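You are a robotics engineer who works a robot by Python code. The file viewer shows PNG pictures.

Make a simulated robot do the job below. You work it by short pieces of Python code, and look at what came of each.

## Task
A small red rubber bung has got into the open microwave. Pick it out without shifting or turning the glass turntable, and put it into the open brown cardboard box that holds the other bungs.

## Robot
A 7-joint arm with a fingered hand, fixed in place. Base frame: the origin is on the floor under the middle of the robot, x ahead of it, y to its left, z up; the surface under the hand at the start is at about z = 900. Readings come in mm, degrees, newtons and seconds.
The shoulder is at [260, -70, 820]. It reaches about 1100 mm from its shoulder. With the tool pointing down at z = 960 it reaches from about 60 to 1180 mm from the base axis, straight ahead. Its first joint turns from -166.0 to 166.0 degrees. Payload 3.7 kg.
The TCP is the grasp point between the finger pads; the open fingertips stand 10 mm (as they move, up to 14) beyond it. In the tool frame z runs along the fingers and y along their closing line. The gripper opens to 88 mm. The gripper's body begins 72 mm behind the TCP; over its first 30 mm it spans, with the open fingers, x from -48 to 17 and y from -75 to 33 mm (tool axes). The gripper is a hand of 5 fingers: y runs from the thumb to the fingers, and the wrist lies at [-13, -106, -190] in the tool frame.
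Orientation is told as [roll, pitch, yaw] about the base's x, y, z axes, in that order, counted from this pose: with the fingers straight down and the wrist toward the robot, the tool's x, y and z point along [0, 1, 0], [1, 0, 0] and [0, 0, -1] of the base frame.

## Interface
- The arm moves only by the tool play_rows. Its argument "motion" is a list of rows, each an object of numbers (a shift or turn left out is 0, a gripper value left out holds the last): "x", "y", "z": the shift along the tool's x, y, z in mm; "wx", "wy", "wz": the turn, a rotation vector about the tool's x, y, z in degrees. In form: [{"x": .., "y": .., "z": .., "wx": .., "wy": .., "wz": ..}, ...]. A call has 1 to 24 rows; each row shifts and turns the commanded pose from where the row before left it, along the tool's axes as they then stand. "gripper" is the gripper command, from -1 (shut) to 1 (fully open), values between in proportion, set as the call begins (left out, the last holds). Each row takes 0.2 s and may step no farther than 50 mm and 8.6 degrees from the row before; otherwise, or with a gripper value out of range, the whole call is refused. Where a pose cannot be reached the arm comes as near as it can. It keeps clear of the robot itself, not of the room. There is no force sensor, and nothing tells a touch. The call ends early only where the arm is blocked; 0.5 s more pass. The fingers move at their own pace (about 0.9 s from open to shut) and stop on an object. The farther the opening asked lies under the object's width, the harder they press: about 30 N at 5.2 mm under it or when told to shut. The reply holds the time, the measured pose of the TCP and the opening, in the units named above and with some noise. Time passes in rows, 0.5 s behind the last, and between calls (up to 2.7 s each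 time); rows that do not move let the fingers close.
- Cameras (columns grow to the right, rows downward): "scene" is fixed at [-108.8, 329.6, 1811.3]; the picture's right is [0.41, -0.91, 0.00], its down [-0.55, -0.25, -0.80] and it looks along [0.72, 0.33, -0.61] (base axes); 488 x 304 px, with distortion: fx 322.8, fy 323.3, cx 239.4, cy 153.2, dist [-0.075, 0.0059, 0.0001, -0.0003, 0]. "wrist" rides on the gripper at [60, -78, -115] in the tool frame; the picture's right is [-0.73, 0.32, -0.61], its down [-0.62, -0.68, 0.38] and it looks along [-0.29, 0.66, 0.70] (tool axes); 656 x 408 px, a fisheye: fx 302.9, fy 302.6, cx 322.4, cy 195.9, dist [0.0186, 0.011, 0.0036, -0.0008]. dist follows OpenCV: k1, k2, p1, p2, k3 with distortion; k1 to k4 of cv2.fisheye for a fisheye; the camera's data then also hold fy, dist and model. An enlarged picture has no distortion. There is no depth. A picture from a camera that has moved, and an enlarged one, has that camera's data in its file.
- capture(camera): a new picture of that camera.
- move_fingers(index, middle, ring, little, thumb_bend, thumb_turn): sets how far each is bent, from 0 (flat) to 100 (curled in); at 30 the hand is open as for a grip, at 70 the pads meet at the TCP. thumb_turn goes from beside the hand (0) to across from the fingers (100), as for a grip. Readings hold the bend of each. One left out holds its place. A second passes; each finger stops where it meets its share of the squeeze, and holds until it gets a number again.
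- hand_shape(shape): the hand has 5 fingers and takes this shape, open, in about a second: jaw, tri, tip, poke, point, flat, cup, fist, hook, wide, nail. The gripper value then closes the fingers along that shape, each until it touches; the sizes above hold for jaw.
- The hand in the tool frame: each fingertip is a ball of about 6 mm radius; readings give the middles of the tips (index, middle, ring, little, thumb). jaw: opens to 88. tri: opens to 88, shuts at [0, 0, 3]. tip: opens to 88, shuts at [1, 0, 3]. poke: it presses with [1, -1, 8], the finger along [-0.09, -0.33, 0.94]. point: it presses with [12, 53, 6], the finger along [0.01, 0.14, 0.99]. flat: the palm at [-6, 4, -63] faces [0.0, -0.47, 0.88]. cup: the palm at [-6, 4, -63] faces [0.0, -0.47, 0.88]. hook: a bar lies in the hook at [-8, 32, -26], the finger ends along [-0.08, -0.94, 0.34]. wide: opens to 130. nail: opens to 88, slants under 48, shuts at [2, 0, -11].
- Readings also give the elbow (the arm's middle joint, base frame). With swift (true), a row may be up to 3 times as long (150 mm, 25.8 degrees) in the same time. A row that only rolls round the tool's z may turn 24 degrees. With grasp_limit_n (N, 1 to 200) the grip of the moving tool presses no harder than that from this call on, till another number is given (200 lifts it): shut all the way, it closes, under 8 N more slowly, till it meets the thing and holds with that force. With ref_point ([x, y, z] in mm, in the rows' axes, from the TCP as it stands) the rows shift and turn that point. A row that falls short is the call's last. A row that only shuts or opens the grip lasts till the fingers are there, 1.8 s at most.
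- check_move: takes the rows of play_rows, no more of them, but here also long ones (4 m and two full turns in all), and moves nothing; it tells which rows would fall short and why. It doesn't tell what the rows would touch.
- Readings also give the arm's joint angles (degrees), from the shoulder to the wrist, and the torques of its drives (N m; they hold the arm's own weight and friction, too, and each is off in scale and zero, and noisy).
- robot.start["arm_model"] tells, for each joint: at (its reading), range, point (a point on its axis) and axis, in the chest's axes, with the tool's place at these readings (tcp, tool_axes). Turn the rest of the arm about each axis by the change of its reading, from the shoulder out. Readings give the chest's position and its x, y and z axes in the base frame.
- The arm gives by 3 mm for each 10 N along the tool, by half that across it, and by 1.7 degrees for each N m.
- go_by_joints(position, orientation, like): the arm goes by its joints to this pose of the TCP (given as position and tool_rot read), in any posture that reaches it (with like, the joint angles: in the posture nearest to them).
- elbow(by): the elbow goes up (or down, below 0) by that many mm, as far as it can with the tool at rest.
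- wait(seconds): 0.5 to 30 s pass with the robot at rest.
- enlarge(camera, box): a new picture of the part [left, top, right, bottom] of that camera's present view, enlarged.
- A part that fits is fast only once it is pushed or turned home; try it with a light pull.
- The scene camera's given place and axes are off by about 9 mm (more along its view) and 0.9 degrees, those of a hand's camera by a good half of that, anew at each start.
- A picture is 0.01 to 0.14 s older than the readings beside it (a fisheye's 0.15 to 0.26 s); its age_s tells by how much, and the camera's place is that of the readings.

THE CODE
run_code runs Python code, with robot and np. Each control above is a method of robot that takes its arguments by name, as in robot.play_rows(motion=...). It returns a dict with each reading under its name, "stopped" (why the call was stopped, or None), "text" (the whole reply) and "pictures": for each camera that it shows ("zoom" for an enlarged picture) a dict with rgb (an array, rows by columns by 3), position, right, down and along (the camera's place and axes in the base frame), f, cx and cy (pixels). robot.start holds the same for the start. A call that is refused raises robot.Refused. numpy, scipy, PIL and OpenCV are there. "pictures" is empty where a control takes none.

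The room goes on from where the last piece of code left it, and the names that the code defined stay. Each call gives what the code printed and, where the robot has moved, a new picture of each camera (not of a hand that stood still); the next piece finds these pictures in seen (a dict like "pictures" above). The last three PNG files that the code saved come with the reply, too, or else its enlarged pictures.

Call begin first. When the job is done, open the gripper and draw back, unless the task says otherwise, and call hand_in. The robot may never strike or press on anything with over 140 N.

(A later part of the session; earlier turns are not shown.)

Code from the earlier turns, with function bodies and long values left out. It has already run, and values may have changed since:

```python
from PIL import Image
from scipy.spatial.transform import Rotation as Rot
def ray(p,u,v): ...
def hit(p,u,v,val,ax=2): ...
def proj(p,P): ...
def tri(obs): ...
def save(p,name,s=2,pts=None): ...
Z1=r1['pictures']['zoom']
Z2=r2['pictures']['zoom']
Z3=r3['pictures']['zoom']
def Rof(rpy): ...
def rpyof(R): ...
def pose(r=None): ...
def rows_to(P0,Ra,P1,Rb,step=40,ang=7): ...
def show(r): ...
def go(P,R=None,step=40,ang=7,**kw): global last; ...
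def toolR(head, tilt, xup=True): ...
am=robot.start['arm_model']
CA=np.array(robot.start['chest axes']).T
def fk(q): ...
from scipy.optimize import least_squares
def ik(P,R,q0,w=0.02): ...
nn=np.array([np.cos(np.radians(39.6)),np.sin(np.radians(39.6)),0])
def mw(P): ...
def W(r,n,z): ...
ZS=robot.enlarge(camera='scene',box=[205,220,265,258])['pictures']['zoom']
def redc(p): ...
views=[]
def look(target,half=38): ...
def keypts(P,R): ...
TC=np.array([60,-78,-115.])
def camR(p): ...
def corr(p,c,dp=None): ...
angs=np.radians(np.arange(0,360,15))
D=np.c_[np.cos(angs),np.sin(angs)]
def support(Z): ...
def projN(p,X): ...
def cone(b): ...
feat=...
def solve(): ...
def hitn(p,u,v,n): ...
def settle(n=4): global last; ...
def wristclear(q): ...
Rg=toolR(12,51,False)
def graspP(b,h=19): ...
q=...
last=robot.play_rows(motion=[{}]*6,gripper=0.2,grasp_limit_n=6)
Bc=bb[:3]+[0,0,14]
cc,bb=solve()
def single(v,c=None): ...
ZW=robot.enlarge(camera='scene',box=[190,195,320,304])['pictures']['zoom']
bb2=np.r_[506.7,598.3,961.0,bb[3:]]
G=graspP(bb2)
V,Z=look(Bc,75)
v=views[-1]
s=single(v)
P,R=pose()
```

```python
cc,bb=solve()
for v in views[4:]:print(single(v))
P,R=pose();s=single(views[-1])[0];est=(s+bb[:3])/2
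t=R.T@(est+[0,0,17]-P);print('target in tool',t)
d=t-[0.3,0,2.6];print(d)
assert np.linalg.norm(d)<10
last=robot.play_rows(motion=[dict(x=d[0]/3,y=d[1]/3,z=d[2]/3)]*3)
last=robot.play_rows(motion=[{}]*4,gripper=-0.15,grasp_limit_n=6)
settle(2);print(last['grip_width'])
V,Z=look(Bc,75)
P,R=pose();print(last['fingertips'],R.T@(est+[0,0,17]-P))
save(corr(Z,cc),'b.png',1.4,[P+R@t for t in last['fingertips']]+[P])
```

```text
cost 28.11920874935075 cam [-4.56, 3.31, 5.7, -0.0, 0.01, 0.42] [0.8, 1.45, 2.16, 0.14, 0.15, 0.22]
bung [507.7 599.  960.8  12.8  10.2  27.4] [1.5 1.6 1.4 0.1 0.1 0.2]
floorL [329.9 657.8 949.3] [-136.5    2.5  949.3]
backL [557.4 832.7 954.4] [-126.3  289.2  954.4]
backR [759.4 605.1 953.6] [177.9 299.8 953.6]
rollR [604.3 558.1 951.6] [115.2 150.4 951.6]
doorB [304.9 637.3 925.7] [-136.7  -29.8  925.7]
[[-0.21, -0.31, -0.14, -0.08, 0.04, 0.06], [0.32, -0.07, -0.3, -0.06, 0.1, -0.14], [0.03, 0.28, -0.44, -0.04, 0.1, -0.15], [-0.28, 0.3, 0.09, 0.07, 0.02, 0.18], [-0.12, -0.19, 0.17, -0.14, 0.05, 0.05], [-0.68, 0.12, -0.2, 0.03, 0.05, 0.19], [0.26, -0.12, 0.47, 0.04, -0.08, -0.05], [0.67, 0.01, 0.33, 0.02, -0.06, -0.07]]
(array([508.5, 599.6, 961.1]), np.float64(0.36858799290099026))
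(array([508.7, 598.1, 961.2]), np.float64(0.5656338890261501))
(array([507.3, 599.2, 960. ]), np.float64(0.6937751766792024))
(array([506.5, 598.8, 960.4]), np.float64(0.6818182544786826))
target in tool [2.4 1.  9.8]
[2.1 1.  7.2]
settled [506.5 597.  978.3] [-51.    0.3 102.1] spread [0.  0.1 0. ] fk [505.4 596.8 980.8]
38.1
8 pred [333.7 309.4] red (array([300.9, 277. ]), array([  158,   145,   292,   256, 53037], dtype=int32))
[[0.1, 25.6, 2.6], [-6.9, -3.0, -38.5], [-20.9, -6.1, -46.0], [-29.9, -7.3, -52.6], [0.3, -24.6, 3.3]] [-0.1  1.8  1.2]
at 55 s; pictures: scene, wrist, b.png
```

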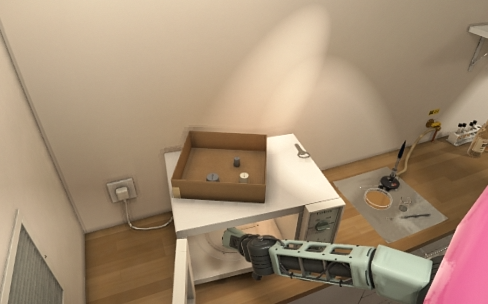

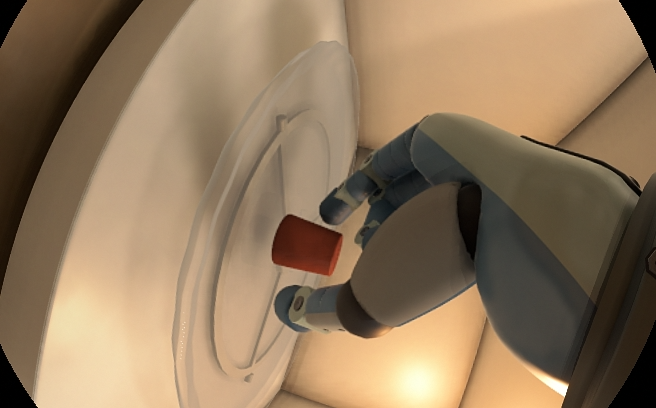

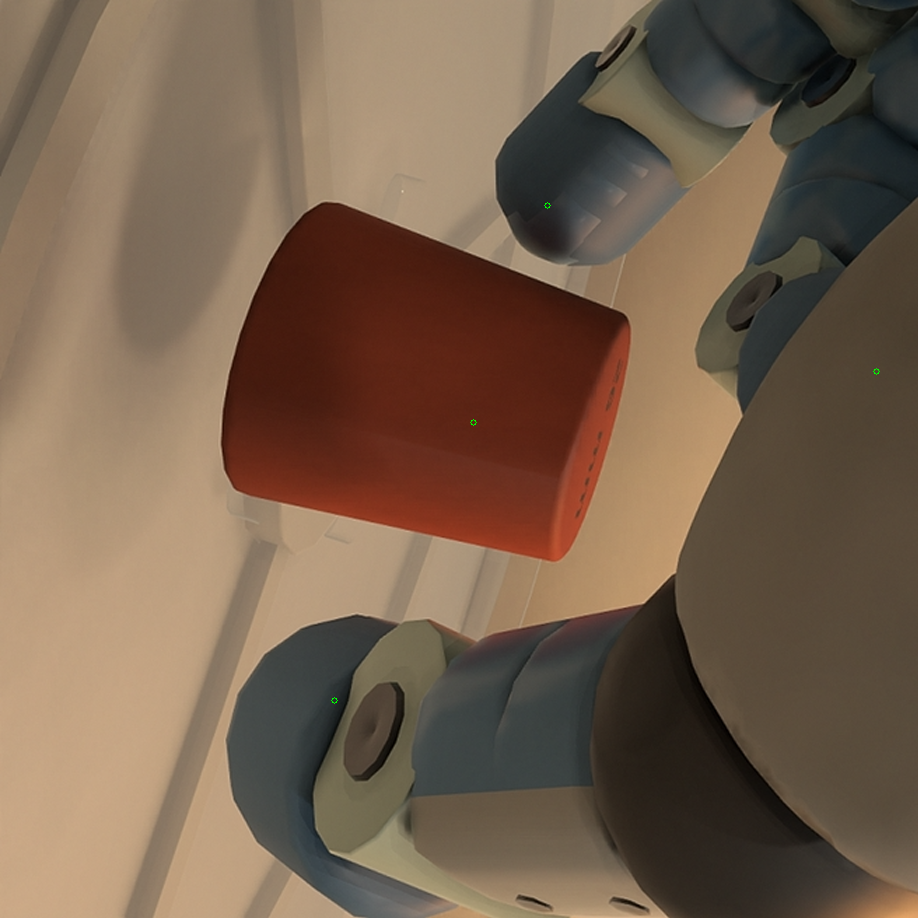

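```python
P,R=pose()
zh=Rg[:,2]*[1,1,0];zh/=np.linalg.norm(zh)
d=R.T@(-zh*1.6+[0,0,0.8])+[0,0.6,0]
last=robot.play_rows(motion=[dict(x=d[0],y=d[1],z=d[2]),{}])
show(last)
ZT1=robot.enlarge(camera='wrist',box=[160,30,400,408])['pictures']['zoom']
last=robot.play_rows(motion=[{}]*8,gripper=-1,grasp_limit_n=6)
print(last['text'])
V,Z=look(Bc,75)
P,R=pose()
save(corr(Z,cc),'b.png',1.4,[P+R@t for t in last['fingertips']]+[P])
```

```text
{'stopped': None, 'time_s': 55.8, 'position': [503.7, 597.5, 979.0], 'tool_rot': [-51.0, 0.3, 102.2], 'grip_width': 38.1, 'joint angles': [-55.7, 16.5, 25.4, 101.5, -82.1, 24.6, 23.2], 'joint torques': [2.02, -19.66, 0.99, -11.03, -0.57, -0.09, 0.39], 'elbow': [338.3, 79.1, 1259.2]}
time_s: 58.8
position: [503.7, 597.4, 979.0]
tool_rot: [-51.0, 0.3, 102.1]
grip_width: 15.8
shape: tip
bend: [60.0, 100.0, 100.0, 100.0, 64.0, 100.0]
fingertips: [[0.1, 16.5, 2.6], [-7.4, -2.0, -48.9], [-20.9, -5.0, -55.7], [-31.3, -4.7, -59.0], [0.2, -12.6, 3.5]]
joint angles: [-55.7, 16.5, 25.4, 101.5, -82.1, 24.6, 23.2]
joint torques: [1.59, -19.83, 0.81, -10.76, -0.69, -0.09, 0.46]
elbow: [338.3, 79.1, 1259.2]
joints allow a turn about the tool's z of: [0.0, 0.0]
chest position: [261.3, 1.1, 819.7]
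chest axes: [[1.0, 0.0, -0.0009], [0.0, 1.0, -0.0006], [0.0009, 0.0006, 1.0]]
9 pred [335.6 308.1] red (array([284.7, 276.2]), array([  155,   167,   292,   220, 38251], dtype=int32))
at 59 s; pictures: scene, wrist, b.png
```

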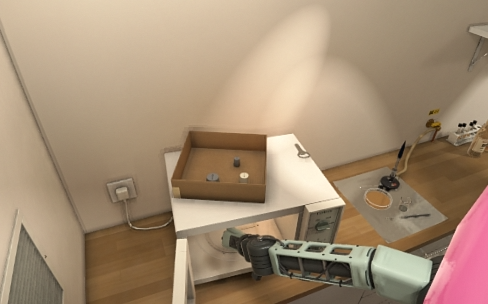

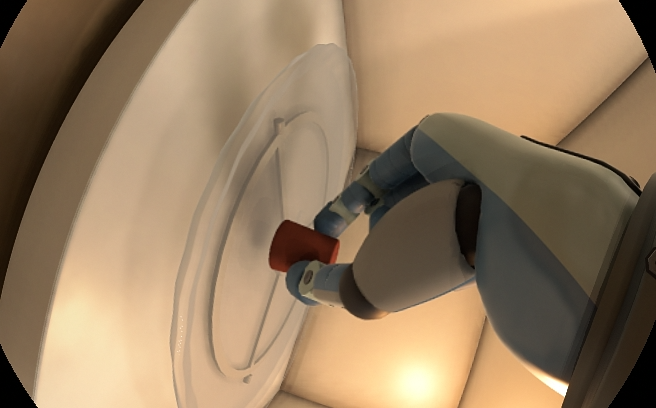

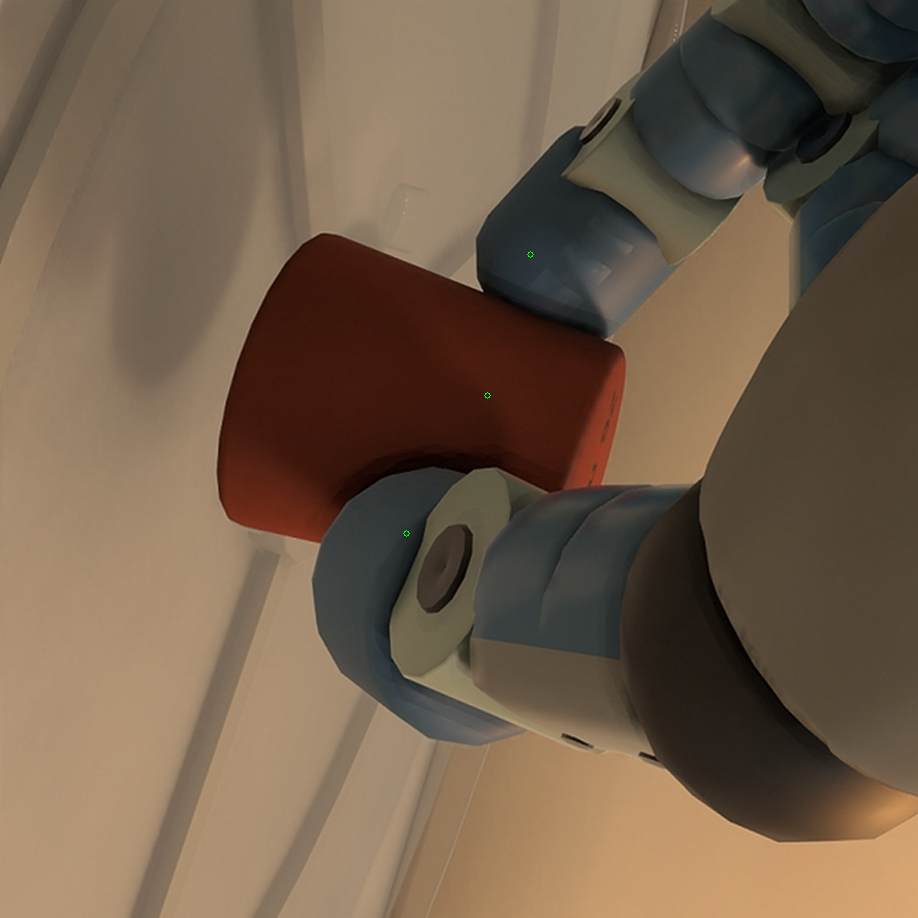

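```python
ZT2=robot.enlarge(camera='wrist',box=[160,30,400,408])['pictures']['zoom']
a=ZT1['rgb'].astype(int);b=ZT2['rgb'].astype(int)
Image.fromarray(np.hstack([ZT1['rgb'],ZT2['rgb']])).save('a.png')
Image.fromarray(np.clip(128+3*(b-a*b.mean()/a.mean()),0,255).astype(np.uint8)).save('b.png')
v=views[-1];v['sup']=support(v['Z']);dg=np.degrees(angs);v['w']=((dg>=120)|(dg<=0)).astype(float)
s=single(v);P,R=pose();print(s,R.T@(s[0]+[0,0,16]-P))
v=views[-2];v['sup']=support(v['Z']);v['w']=np.ones(len(D));print(single(v))
ZG=robot.enlarge(camera='wrist',box=[265,200,355,300])['pictures']['zoom']
im=(255*(ZG['rgb']/255.)**0.6).astype(np.uint8);Image.fromarray(im).resize((900,900),Image.BICUBIC).save('c.png')
```

```text
(array([508.8, 597.5, 960.8]), np.float64(0.5562970995296186)) [-1.4 -0.9  5.3]
(array([506.9, 599.6, 960.5]), np.float64(0.7784790916348775))
at 59 s; pictures: a.png, b.png, c.png
```

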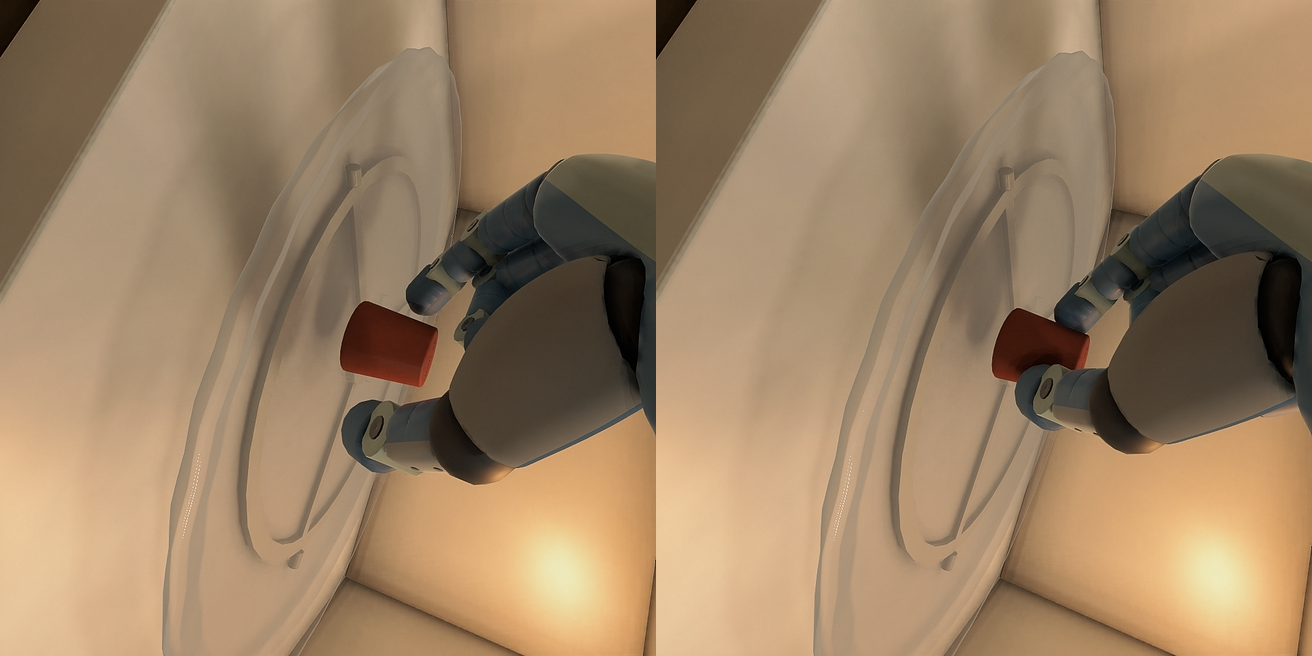

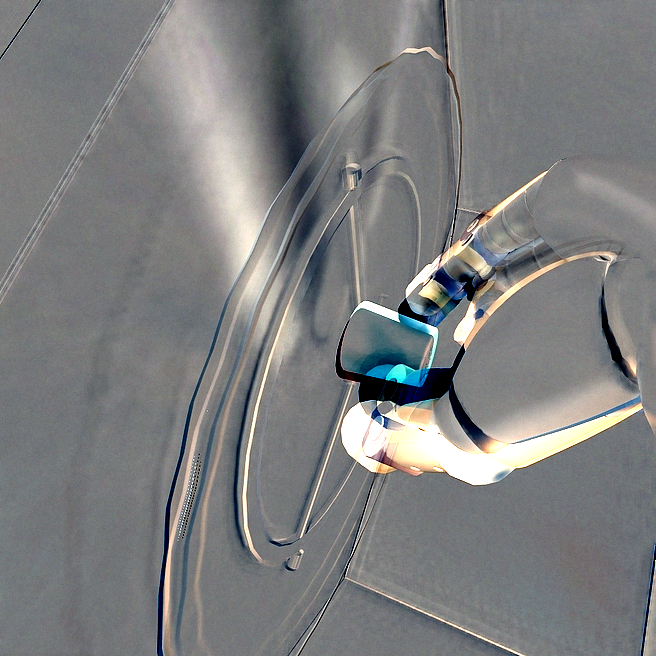

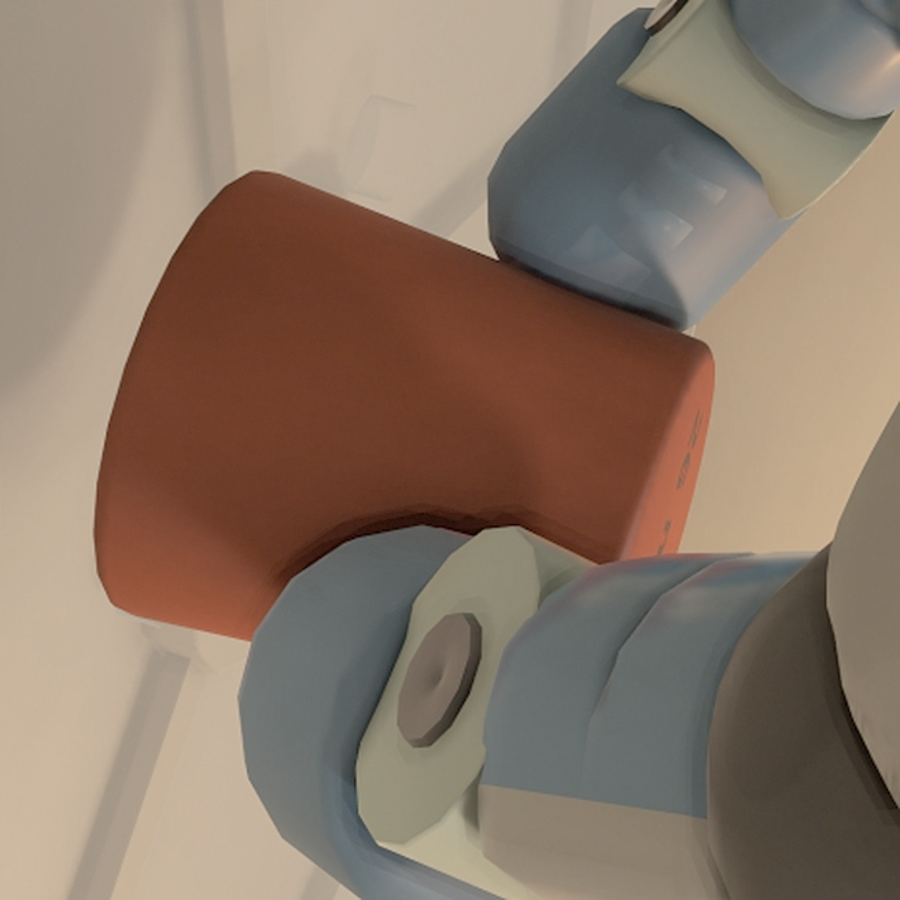

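```python
last=robot.play_rows(motion=[{}]*6,gripper=-0.15,grasp_limit_n=6);print(last['grip_width'],last['fingertips'])
P,R=pose()
d=R.T@(zh*6.0+[0,0,0.3])+[0,-1.0,0]
last=robot.play_rows(motion=[dict(x=d[0]/2,y=d[1]/2,z=d[2]/2)]*2+[{}]*2)
settle(2)
V,Z=look(Bc,75)
v=views[-1];v['sup']=support(v['Z']);v['w']=np.ones(len(D));s=single(v);P,R=pose();print(s,R.T@(s[0]+[0,0,16]-P),last['fingertips'])
ZT1=robot.enlarge(camera='wrist',box=[160,30,400,408])['pictures']['zoom']
save(corr(Z,cc),'b.png',1.4,[P+R@t for t in last['fingertips']]+[P])
```

```text
36.2 [[-0.1, 24.9, 2.0], [-6.8, -4.0, -38.7], [-21.7, -5.4, -46.5], [-31.4, -6.0, -52.0], [-0.2, -25.1, 2.4]]
settled [510.6 599.5 979.5] [-51.    0.3 102.1] spread [0.  0.1 0. ] fk [508.7 598.5 981.2]
10 pred [339.  311.6] red (array([313.1, 299.1]), array([  167,   164,   299,   262, 55737], dtype=int32))
(array([508.6, 598.4, 962.3]), np.float64(0.73767478638978)) [ 2.3 -0.7 -1. ] [[-0.1, 24.9, 2.0], [-6.8, -4.0, -38.7], [-21.7, -5.4, -46.5], [-31.4, -6.0, -52.0], [-0.2, -25.1, 2.4]]
at 63 s; pictures: scene, wrist, b.png
```

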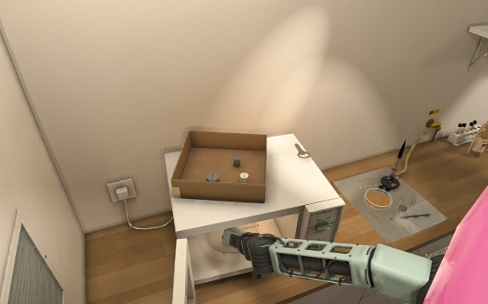

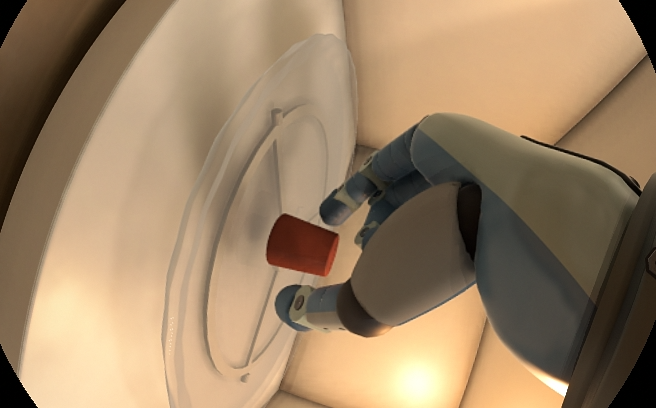

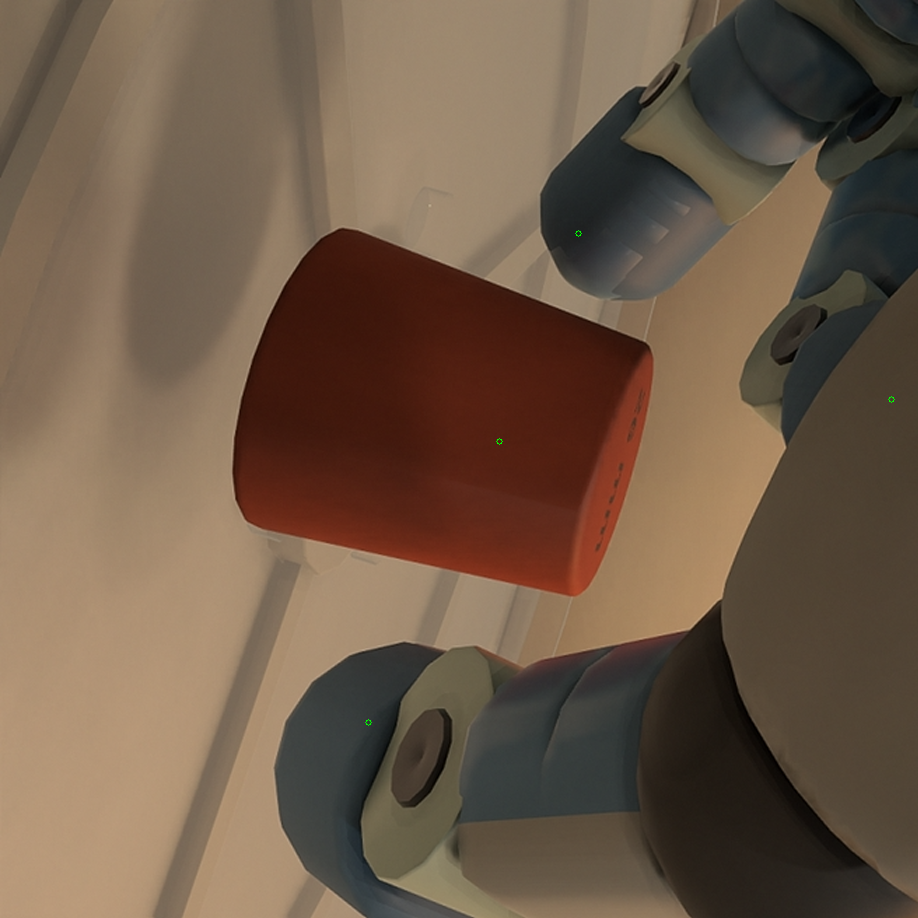

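```python
last=robot.play_rows(motion=[{}]*8,gripper=-1,grasp_limit_n=6)
print(last['grip_width'],last['fingertips'],last['bend'])
settle(1)
ZT2=robot.enlarge(camera='wrist',box=[160,30,400,408])['pictures']['zoom']
a=ZT1['rgb'].astype(int);b=ZT2['rgb'].astype(int)
Image.fromarray(np.clip(128+3*(b-a*b.mean()/a.mean()),0,255).astype(np.uint8)).save('b.png')
def closeup(name='c.png'):
    ZG=robot.enlarge(camera='wrist',box=[255,195,365,305])['pictures']['zoom']
    im=(255*(ZG['rgb']/255.)**0.6).astype(np.uint8);Image.fromarray(im).resize((900,900),Image.BICUBIC).save(name);return ZG
ZG=closeup();print(last['grip_width'],last['fingertips'])
```

```text
17.5 [[0.4, 14.5, 3.2], [-7.4, -1.6, -49.2], [-20.9, -3.1, -54.1], [-30.6, -5.4, -58.8], [0.5, -16.4, 3.0]] [62.0, 100.0, 100.0, 100.0, 62.0, 100.0]
settled [510.6 599.5 979.5] [-51.    0.3 102.1] spread [0. 0. 0.] fk [508.7 598.5 981.2]
17.4 [[0.4, 14.5, 3.2], [-7.4, -1.6, -49.2], [-20.6, -4.5, -55.7], [-30.6, -5.4, -58.8], [0.5, -16.4, 3.0]]
at 66 s; pictures: scene, wrist, b.png, c.png
```

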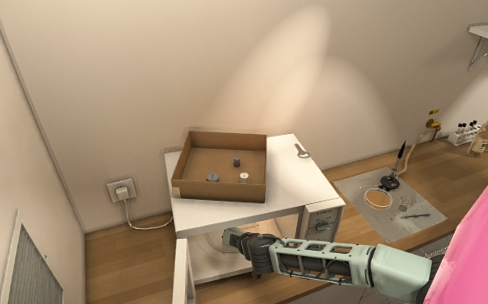

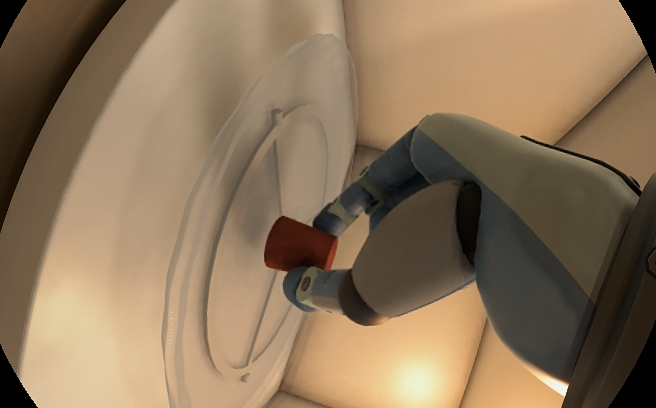

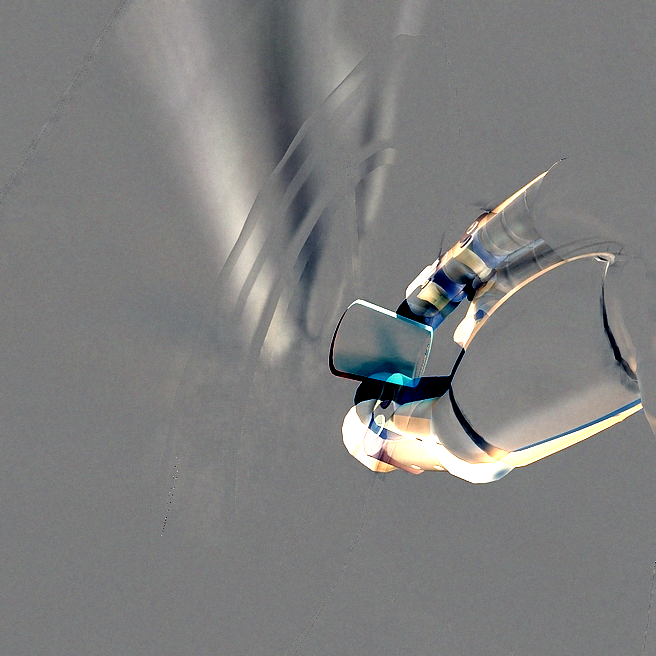

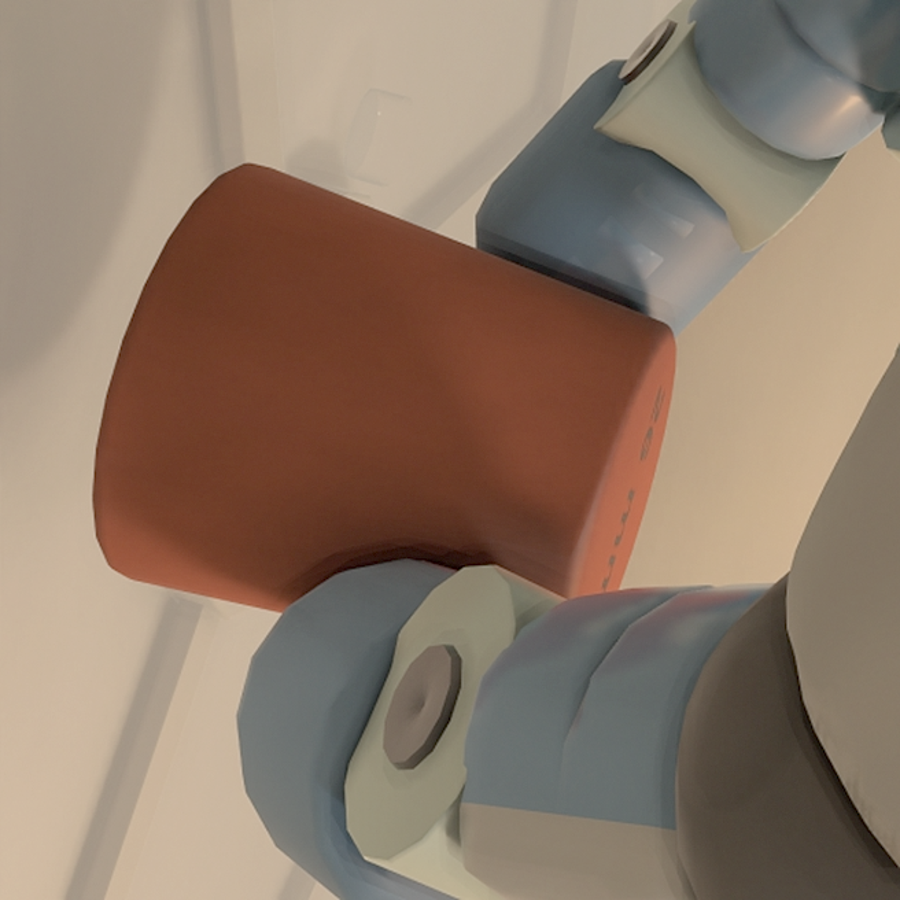

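```python
P,R=pose()
last=robot.play_rows(motion=rows_to(P,R,P+[0,0,12],R,3)+[{}]);show(last)
settle(1);print(last['grip_width'],last['fingertips'],wristclear(last['joint angles']))
ZG2=closeup()
```

```text
{'stopped': None, 'time_s': 67.5, 'position': [509.8, 598.6, 992.6], 'tool_rot': [-51.1, 0.3, 102.1], 'grip_width': 17.5, 'joint angles': [-54.6, 16.3, 26.1, 100.0, -78.3, 24.6, 18.9], 'joint torques': [1.81, -19.17, 1.14, -10.89, -0.64, -0.11, 0.49], 'elbow': [341.4, 77.5, 1256.4]}
settled [509.9 598.6 992.5] [-51.1   0.3 102.1] spread [0. 0. 0.] fk [509.8 598.  993.4]
17.4 [[0.4, 14.5, 3.2], [-7.4, -1.6, -49.2], [-20.6, -4.5, -55.7], [-30.6, -5.4, -58.8], [0.5, -16.4, 3.0]] 12.1731174330888
at 68 s; pictures: scene, wrist, c.png
```

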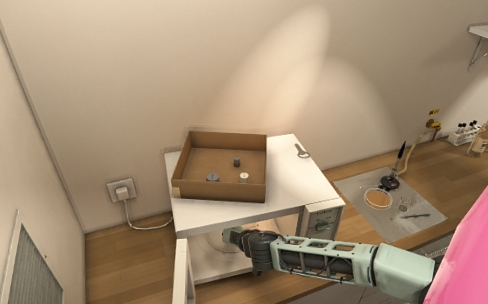

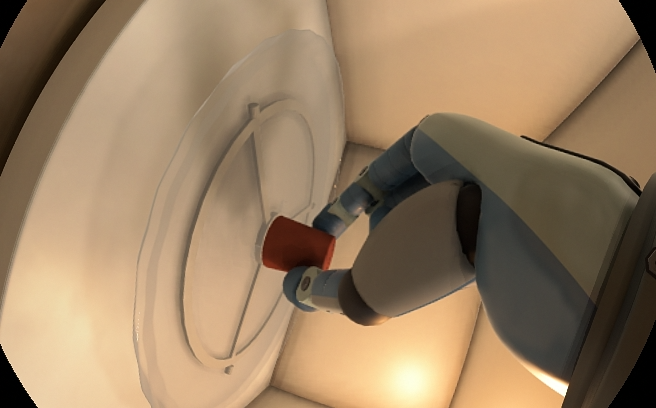

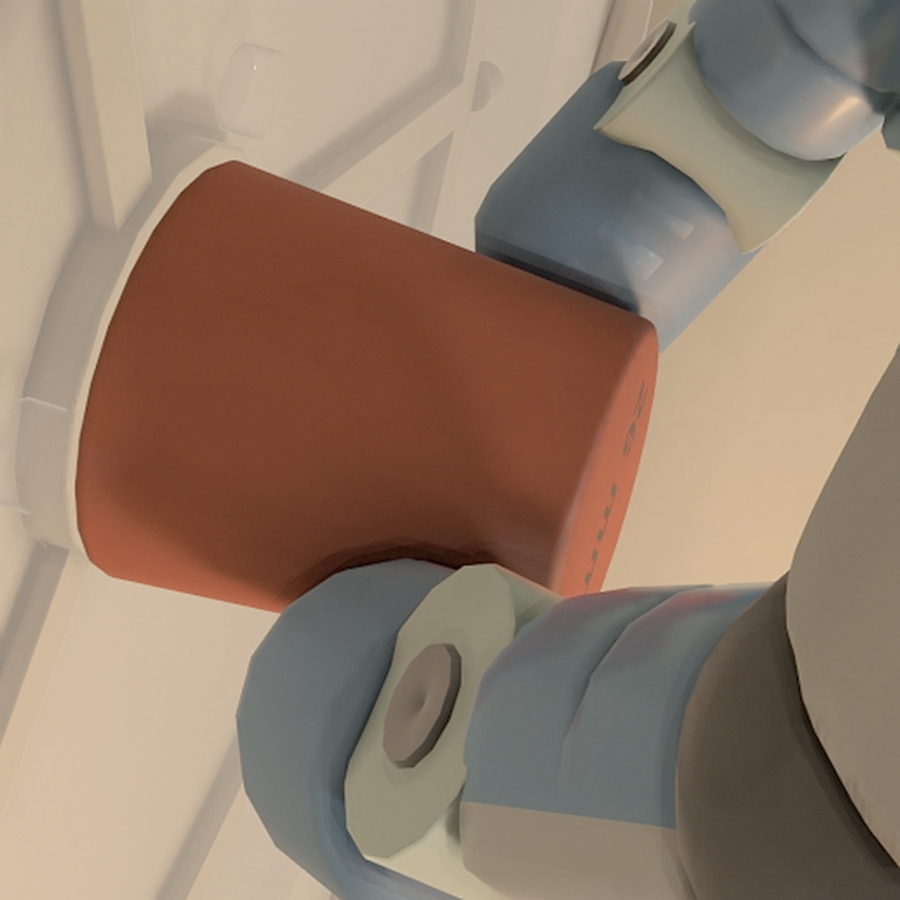

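```python
def ext(Z): 
    s=support(Z);return s[[12,14,18,23]]
print(ext(ZG),ext(ZG2))
for i in range(3):
    last=robot.wait(seconds=1.0);Zx=closeup();print(last['time_s'],ext(Zx),last['grip_width'])
```

```text
[ -67.5 -192.7 -119.5  410.3] [ -54.5 -180.3 -116.5  398.9]
69.0 [ -54.5 -180.3 -116.5  398.6] 17.4
70.0 [ -55.5 -181.5 -119.5  398.6] 16.4
71.0 [ -56.5 -182.1 -120.5  398.6] 16.4
at 71 s; pictures: scene, wrist, c.png
```

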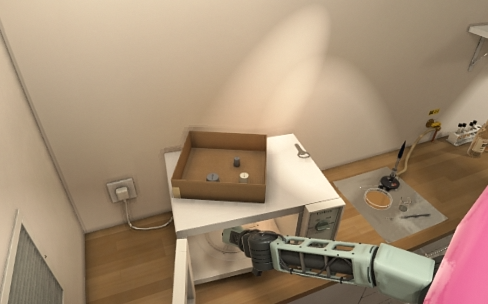

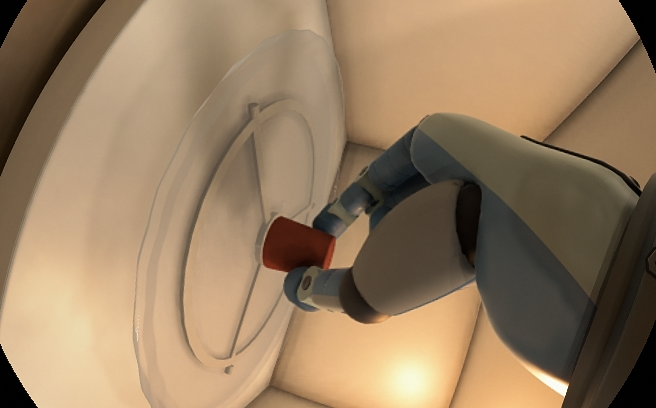

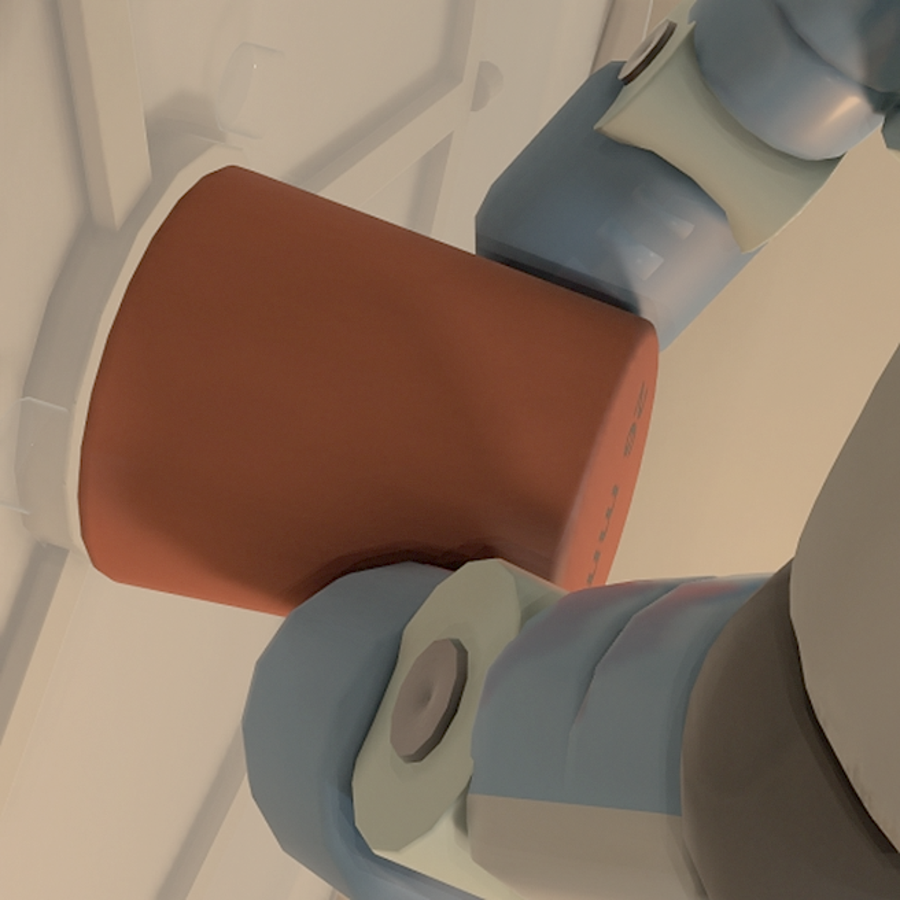

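```python
P,R=pose();m=mw(P);print(m)
wps=[W(m[0]-3,m[1]-28,1001),W(m[0]-8,10,1032),W(20,-100,1060)]
q=last['joint angles'];Pp=P;rows=[]
for w in wps:
    for s in(.5,1):
        q,e=ik(Pp+(w-Pp)*s,R,q);print(round(wristclear(q),1),end=' ')
    rows+=rows_to(Pp,R,w,R,9 if w is wps[0] else 16);Pp=w
print(len(rows))
last=robot.play_rows(motion=rows);show(last)
Zx=closeup();print(ext(Zx))
```

```text
[ 23.8 103.5 992.5]
21.9 22.4 37.2 60.5 114.3 169.3 17
{'stopped': None, 'time_s': 74.8, 'position': [352.4, 470.9, 1059.5], 'tool_rot': [-51.1, 0.3, 102.1], 'grip_width': 16.4, 'joint angles': [-58.4, -5.3, 32.4, 113.9, -60.7, 32.3, 13.9], 'joint torques': [1.51, -8.98, -1.92, -10.78, -0.75, -0.29, 0.45], 'elbow': [236.1, -65.6, 1290.4]}
[ -60.5 -182.  -115.5  401.9]
at 75 s; pictures: scene, wrist, c.png
```

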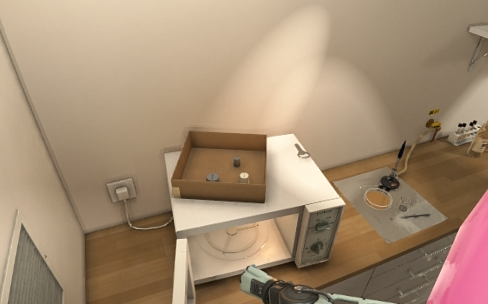

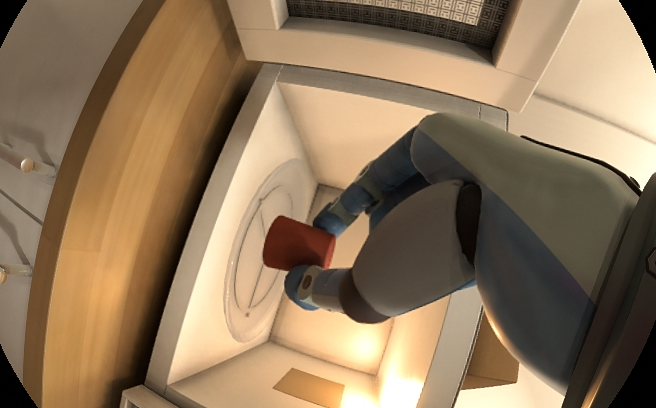

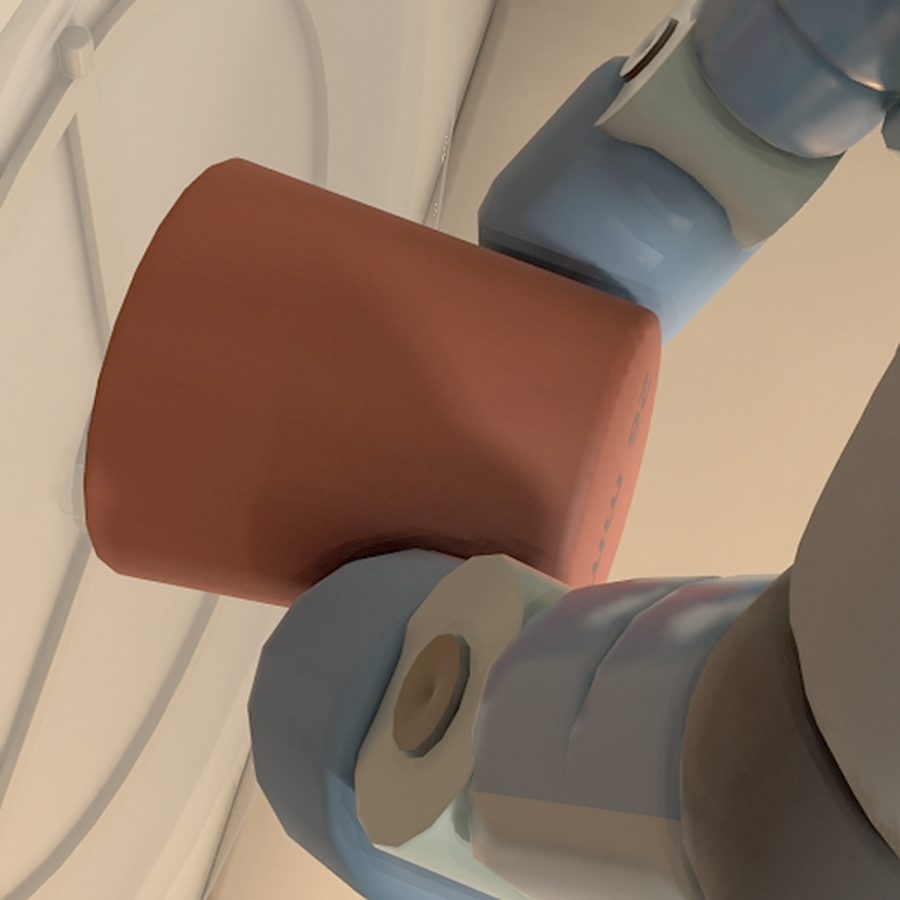

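```python
Z2b=robot.enlarge(camera='scene',box=[185,205,305,290])['pictures']['zoom']
Image.fromarray(np.vstack([Z2['rgb'],Z2b['rgb']])).resize((976,1232),Image.BICUBIC).save('a.png')
Zp=robot.enlarge(camera='scene',box=[370,170,488,304])['pictures']['zoom'];save(Zp,'b.png',2)
# rough correction of the scene camera from points measured by the wrist
pairs=[(ZS,249,121,bb[:3]+[0,0,bb[5]]),(ZS,426,41,np.array([604.3,558.1,951.6])),(Z2,409,188,W(178.3,3,949)),(Z1,780/2.5,402/2.5,W(178.5,3,1156))]
def corrS(p,c):
    q=dict(p);dR=Rot.from_rotvec(np.radians(c[3:6])).as_matrix();q['position']=p['position']+c[:3]
    for k in('right','down','along'):q[k]=dR@p[k]
    return q
def fS(c): return np.r_[np.concatenate([(proj(corrS(p,c),X)-[u,v])*1100/p['f']/2 for p,u,v,X in pairs]),c[:3]/8,c[3:]/0.8]
sS=least_squares(fS,np.zeros(6));cs=sS.x;print(cs,sS.fun)
Z3c=corrS(Z3,cs)
print('mw top',mw(hitn(corrS(Z1,cs),119,190,3)))
rim=[hit(Z3c,u,v,1252) for u,v in[(60,203),(384,221),(387,50),(124,39)]];print(rim)
print([hit(Z3c,u,v,1187) for u,v in[(67,265),(380,284),(381,106),(131,95)]])
print('others',hit(Z3c,203,193,1227),hit(Z3c,310,188,1219),hit(Z3c,285,130,1212))
q=last['joint angles']
for P,R in[(W(20,-110,1330),toolR(12,25,False)),(np.array([540,690,1330.]),toolR(12,25,False)),(np.array([540,690,1210.]),toolR(12,25,False))]:
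    q,e=ik(P,R,q);print(q,e,fk(q)[2][3:],P+R@TC)
```

```text
[ 7.8 -4.7  8.1 -0.7 -0.7 -0.1] [-0.2  0.2  0.2  1.1 -0.7 -0.3  0.7 -1.   1.  -0.6  1.  -0.9 -0.8 -0.2]
mw top [-160.5    3.  1177.9]
[array([ 408.6,  742.3, 1252. ]), array([ 496.4,  509. , 1252. ]), array([ 717.9,  589. , 1252. ]), array([ 628.2,  818.6, 1252. ])]
[array([ 406.6,  742.8, 1187. ]), array([ 494.2,  507.1, 1187. ]), array([ 717.4,  590.4, 1187. ]), array([ 629.,  817., 1187.])]
others [ 491.   662.7 1227. ] [ 542.7  589.8 1219. ] [ 613.6  645.2 1212. ]
[-52.2   4.2  36.8  59.8 -13.5  74.5 -23.9] 0.013005988771099486 [[ 281.5   -2.1 1283.1]
 [ 287.6   96.8 1380.2]
 [ 297.7  347.5 1507.3]
 [ 312.1  393.7 1456.7]] [ 258.5  367.8 1408.9]
[-65.5  40.5  37.6  10.9 -32.9  78.6 -36.9] 68.32810942827354 [[ 373.   238.7 1153.2]
 [ 415.1  307.4 1266.2]
 [ 473.3  513.4 1448.6]
 [ 490.   565.9 1405.5]] [ 455.5  592.3 1408.9]
[-65.9  46.2  37.2  10.9 -32.9  80.7 -36.8] 3.7165149649471254 [[ 383.7  268.  1119.2]
 [ 429.6  346.7 1223.8]
 [ 493.5  568.6 1384.4]
 [ 508.   615.2 1334.2]] [ 455.5  592.3 1288.9]
at 75 s; pictures: a.png, b.png
```

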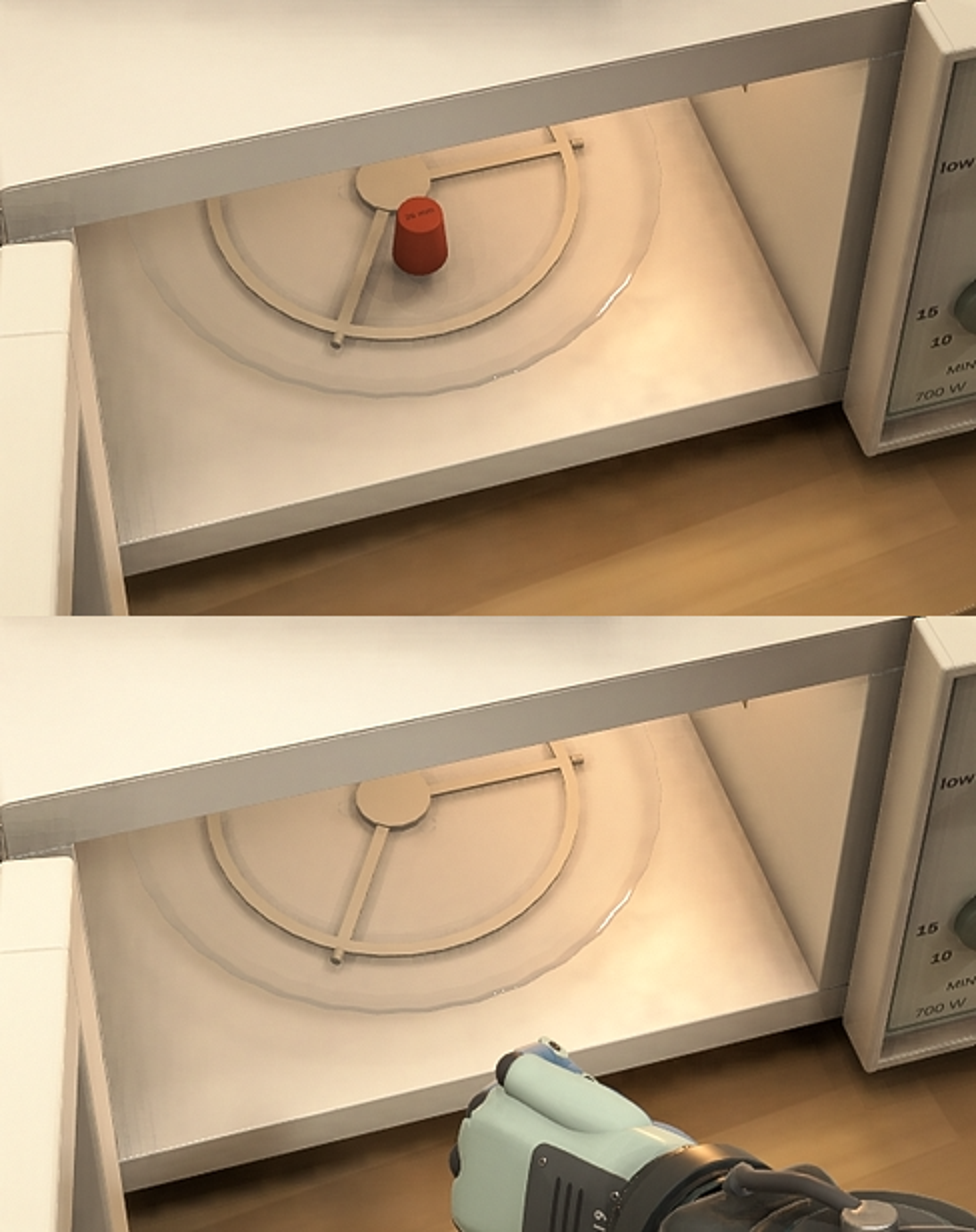

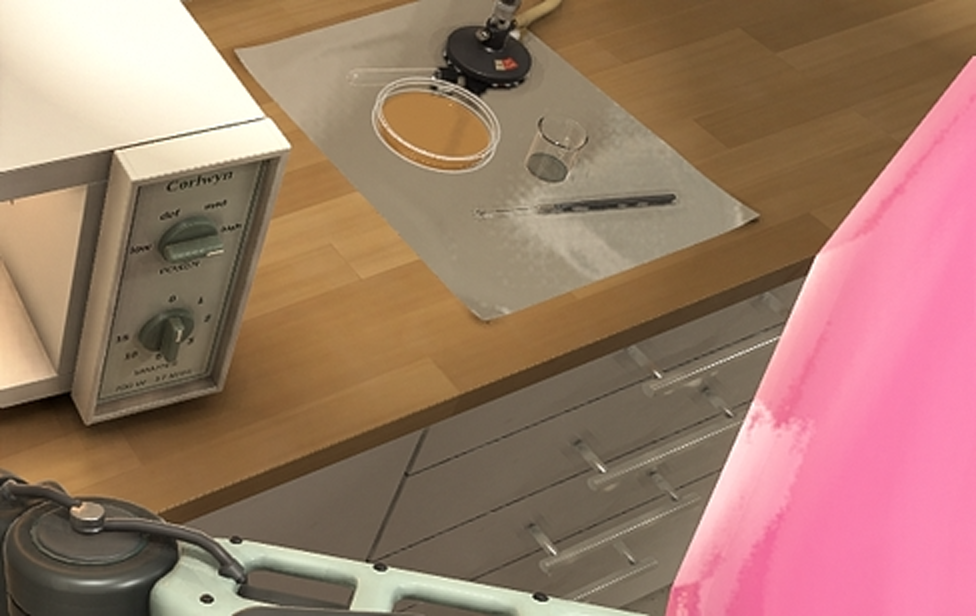

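```python
Rb=toolR(15,27,False)
P,R=pose();Pu=W(45,-100,1310)
rows=rows_to(P,R,Pu,Rb,20,3);print(len(rows),robot.check_move(motion=rows)['text'])
last=robot.play_rows(motion=rows);show(last)
settle(1)
B1=robot.capture(camera='wrist')['pictures']['wrist'];save(B1,'a.png',2)
Zx=closeup();print(ext(Zx),last['grip_width'])
```

```text
13 every row is in reach
fingertips at the last pose, as now bent (base frame): [[364.0, 468.0, 1308.0], [351.0, 447.0, 1357.0], [361.0, 447.0, 1369.0], [368.0, 448.0, 1377.0], [371.0, 439.0, 1309.0]]
{'stopped': None, 'time_s': 77.8, 'position': [366.5, 454.0, 1311.9], 'tool_rot': [-26.9, -0.3, 105.1], 'grip_width': 16.4, 'joint angles': [-62.2, -0.2, 19.0, 67.1, -5.1, 68.5, -33.2], 'joint torques': [1.47, -11.3, -0.49, -10.12, -0.5, -0.87, 0.52], 'elbow': [265.1, -29.4, 1289.8]}
settled [ 366.4  453.9 1311.7] [-26.9  -0.3 105.1] spread [0. 0. 0.] fk [ 365.5  452.2 1312.6]
[ -60.5 -182.1 -116.5  400.1] 16.4
at 78 s; pictures: scene, wrist, a.png, c.png
```

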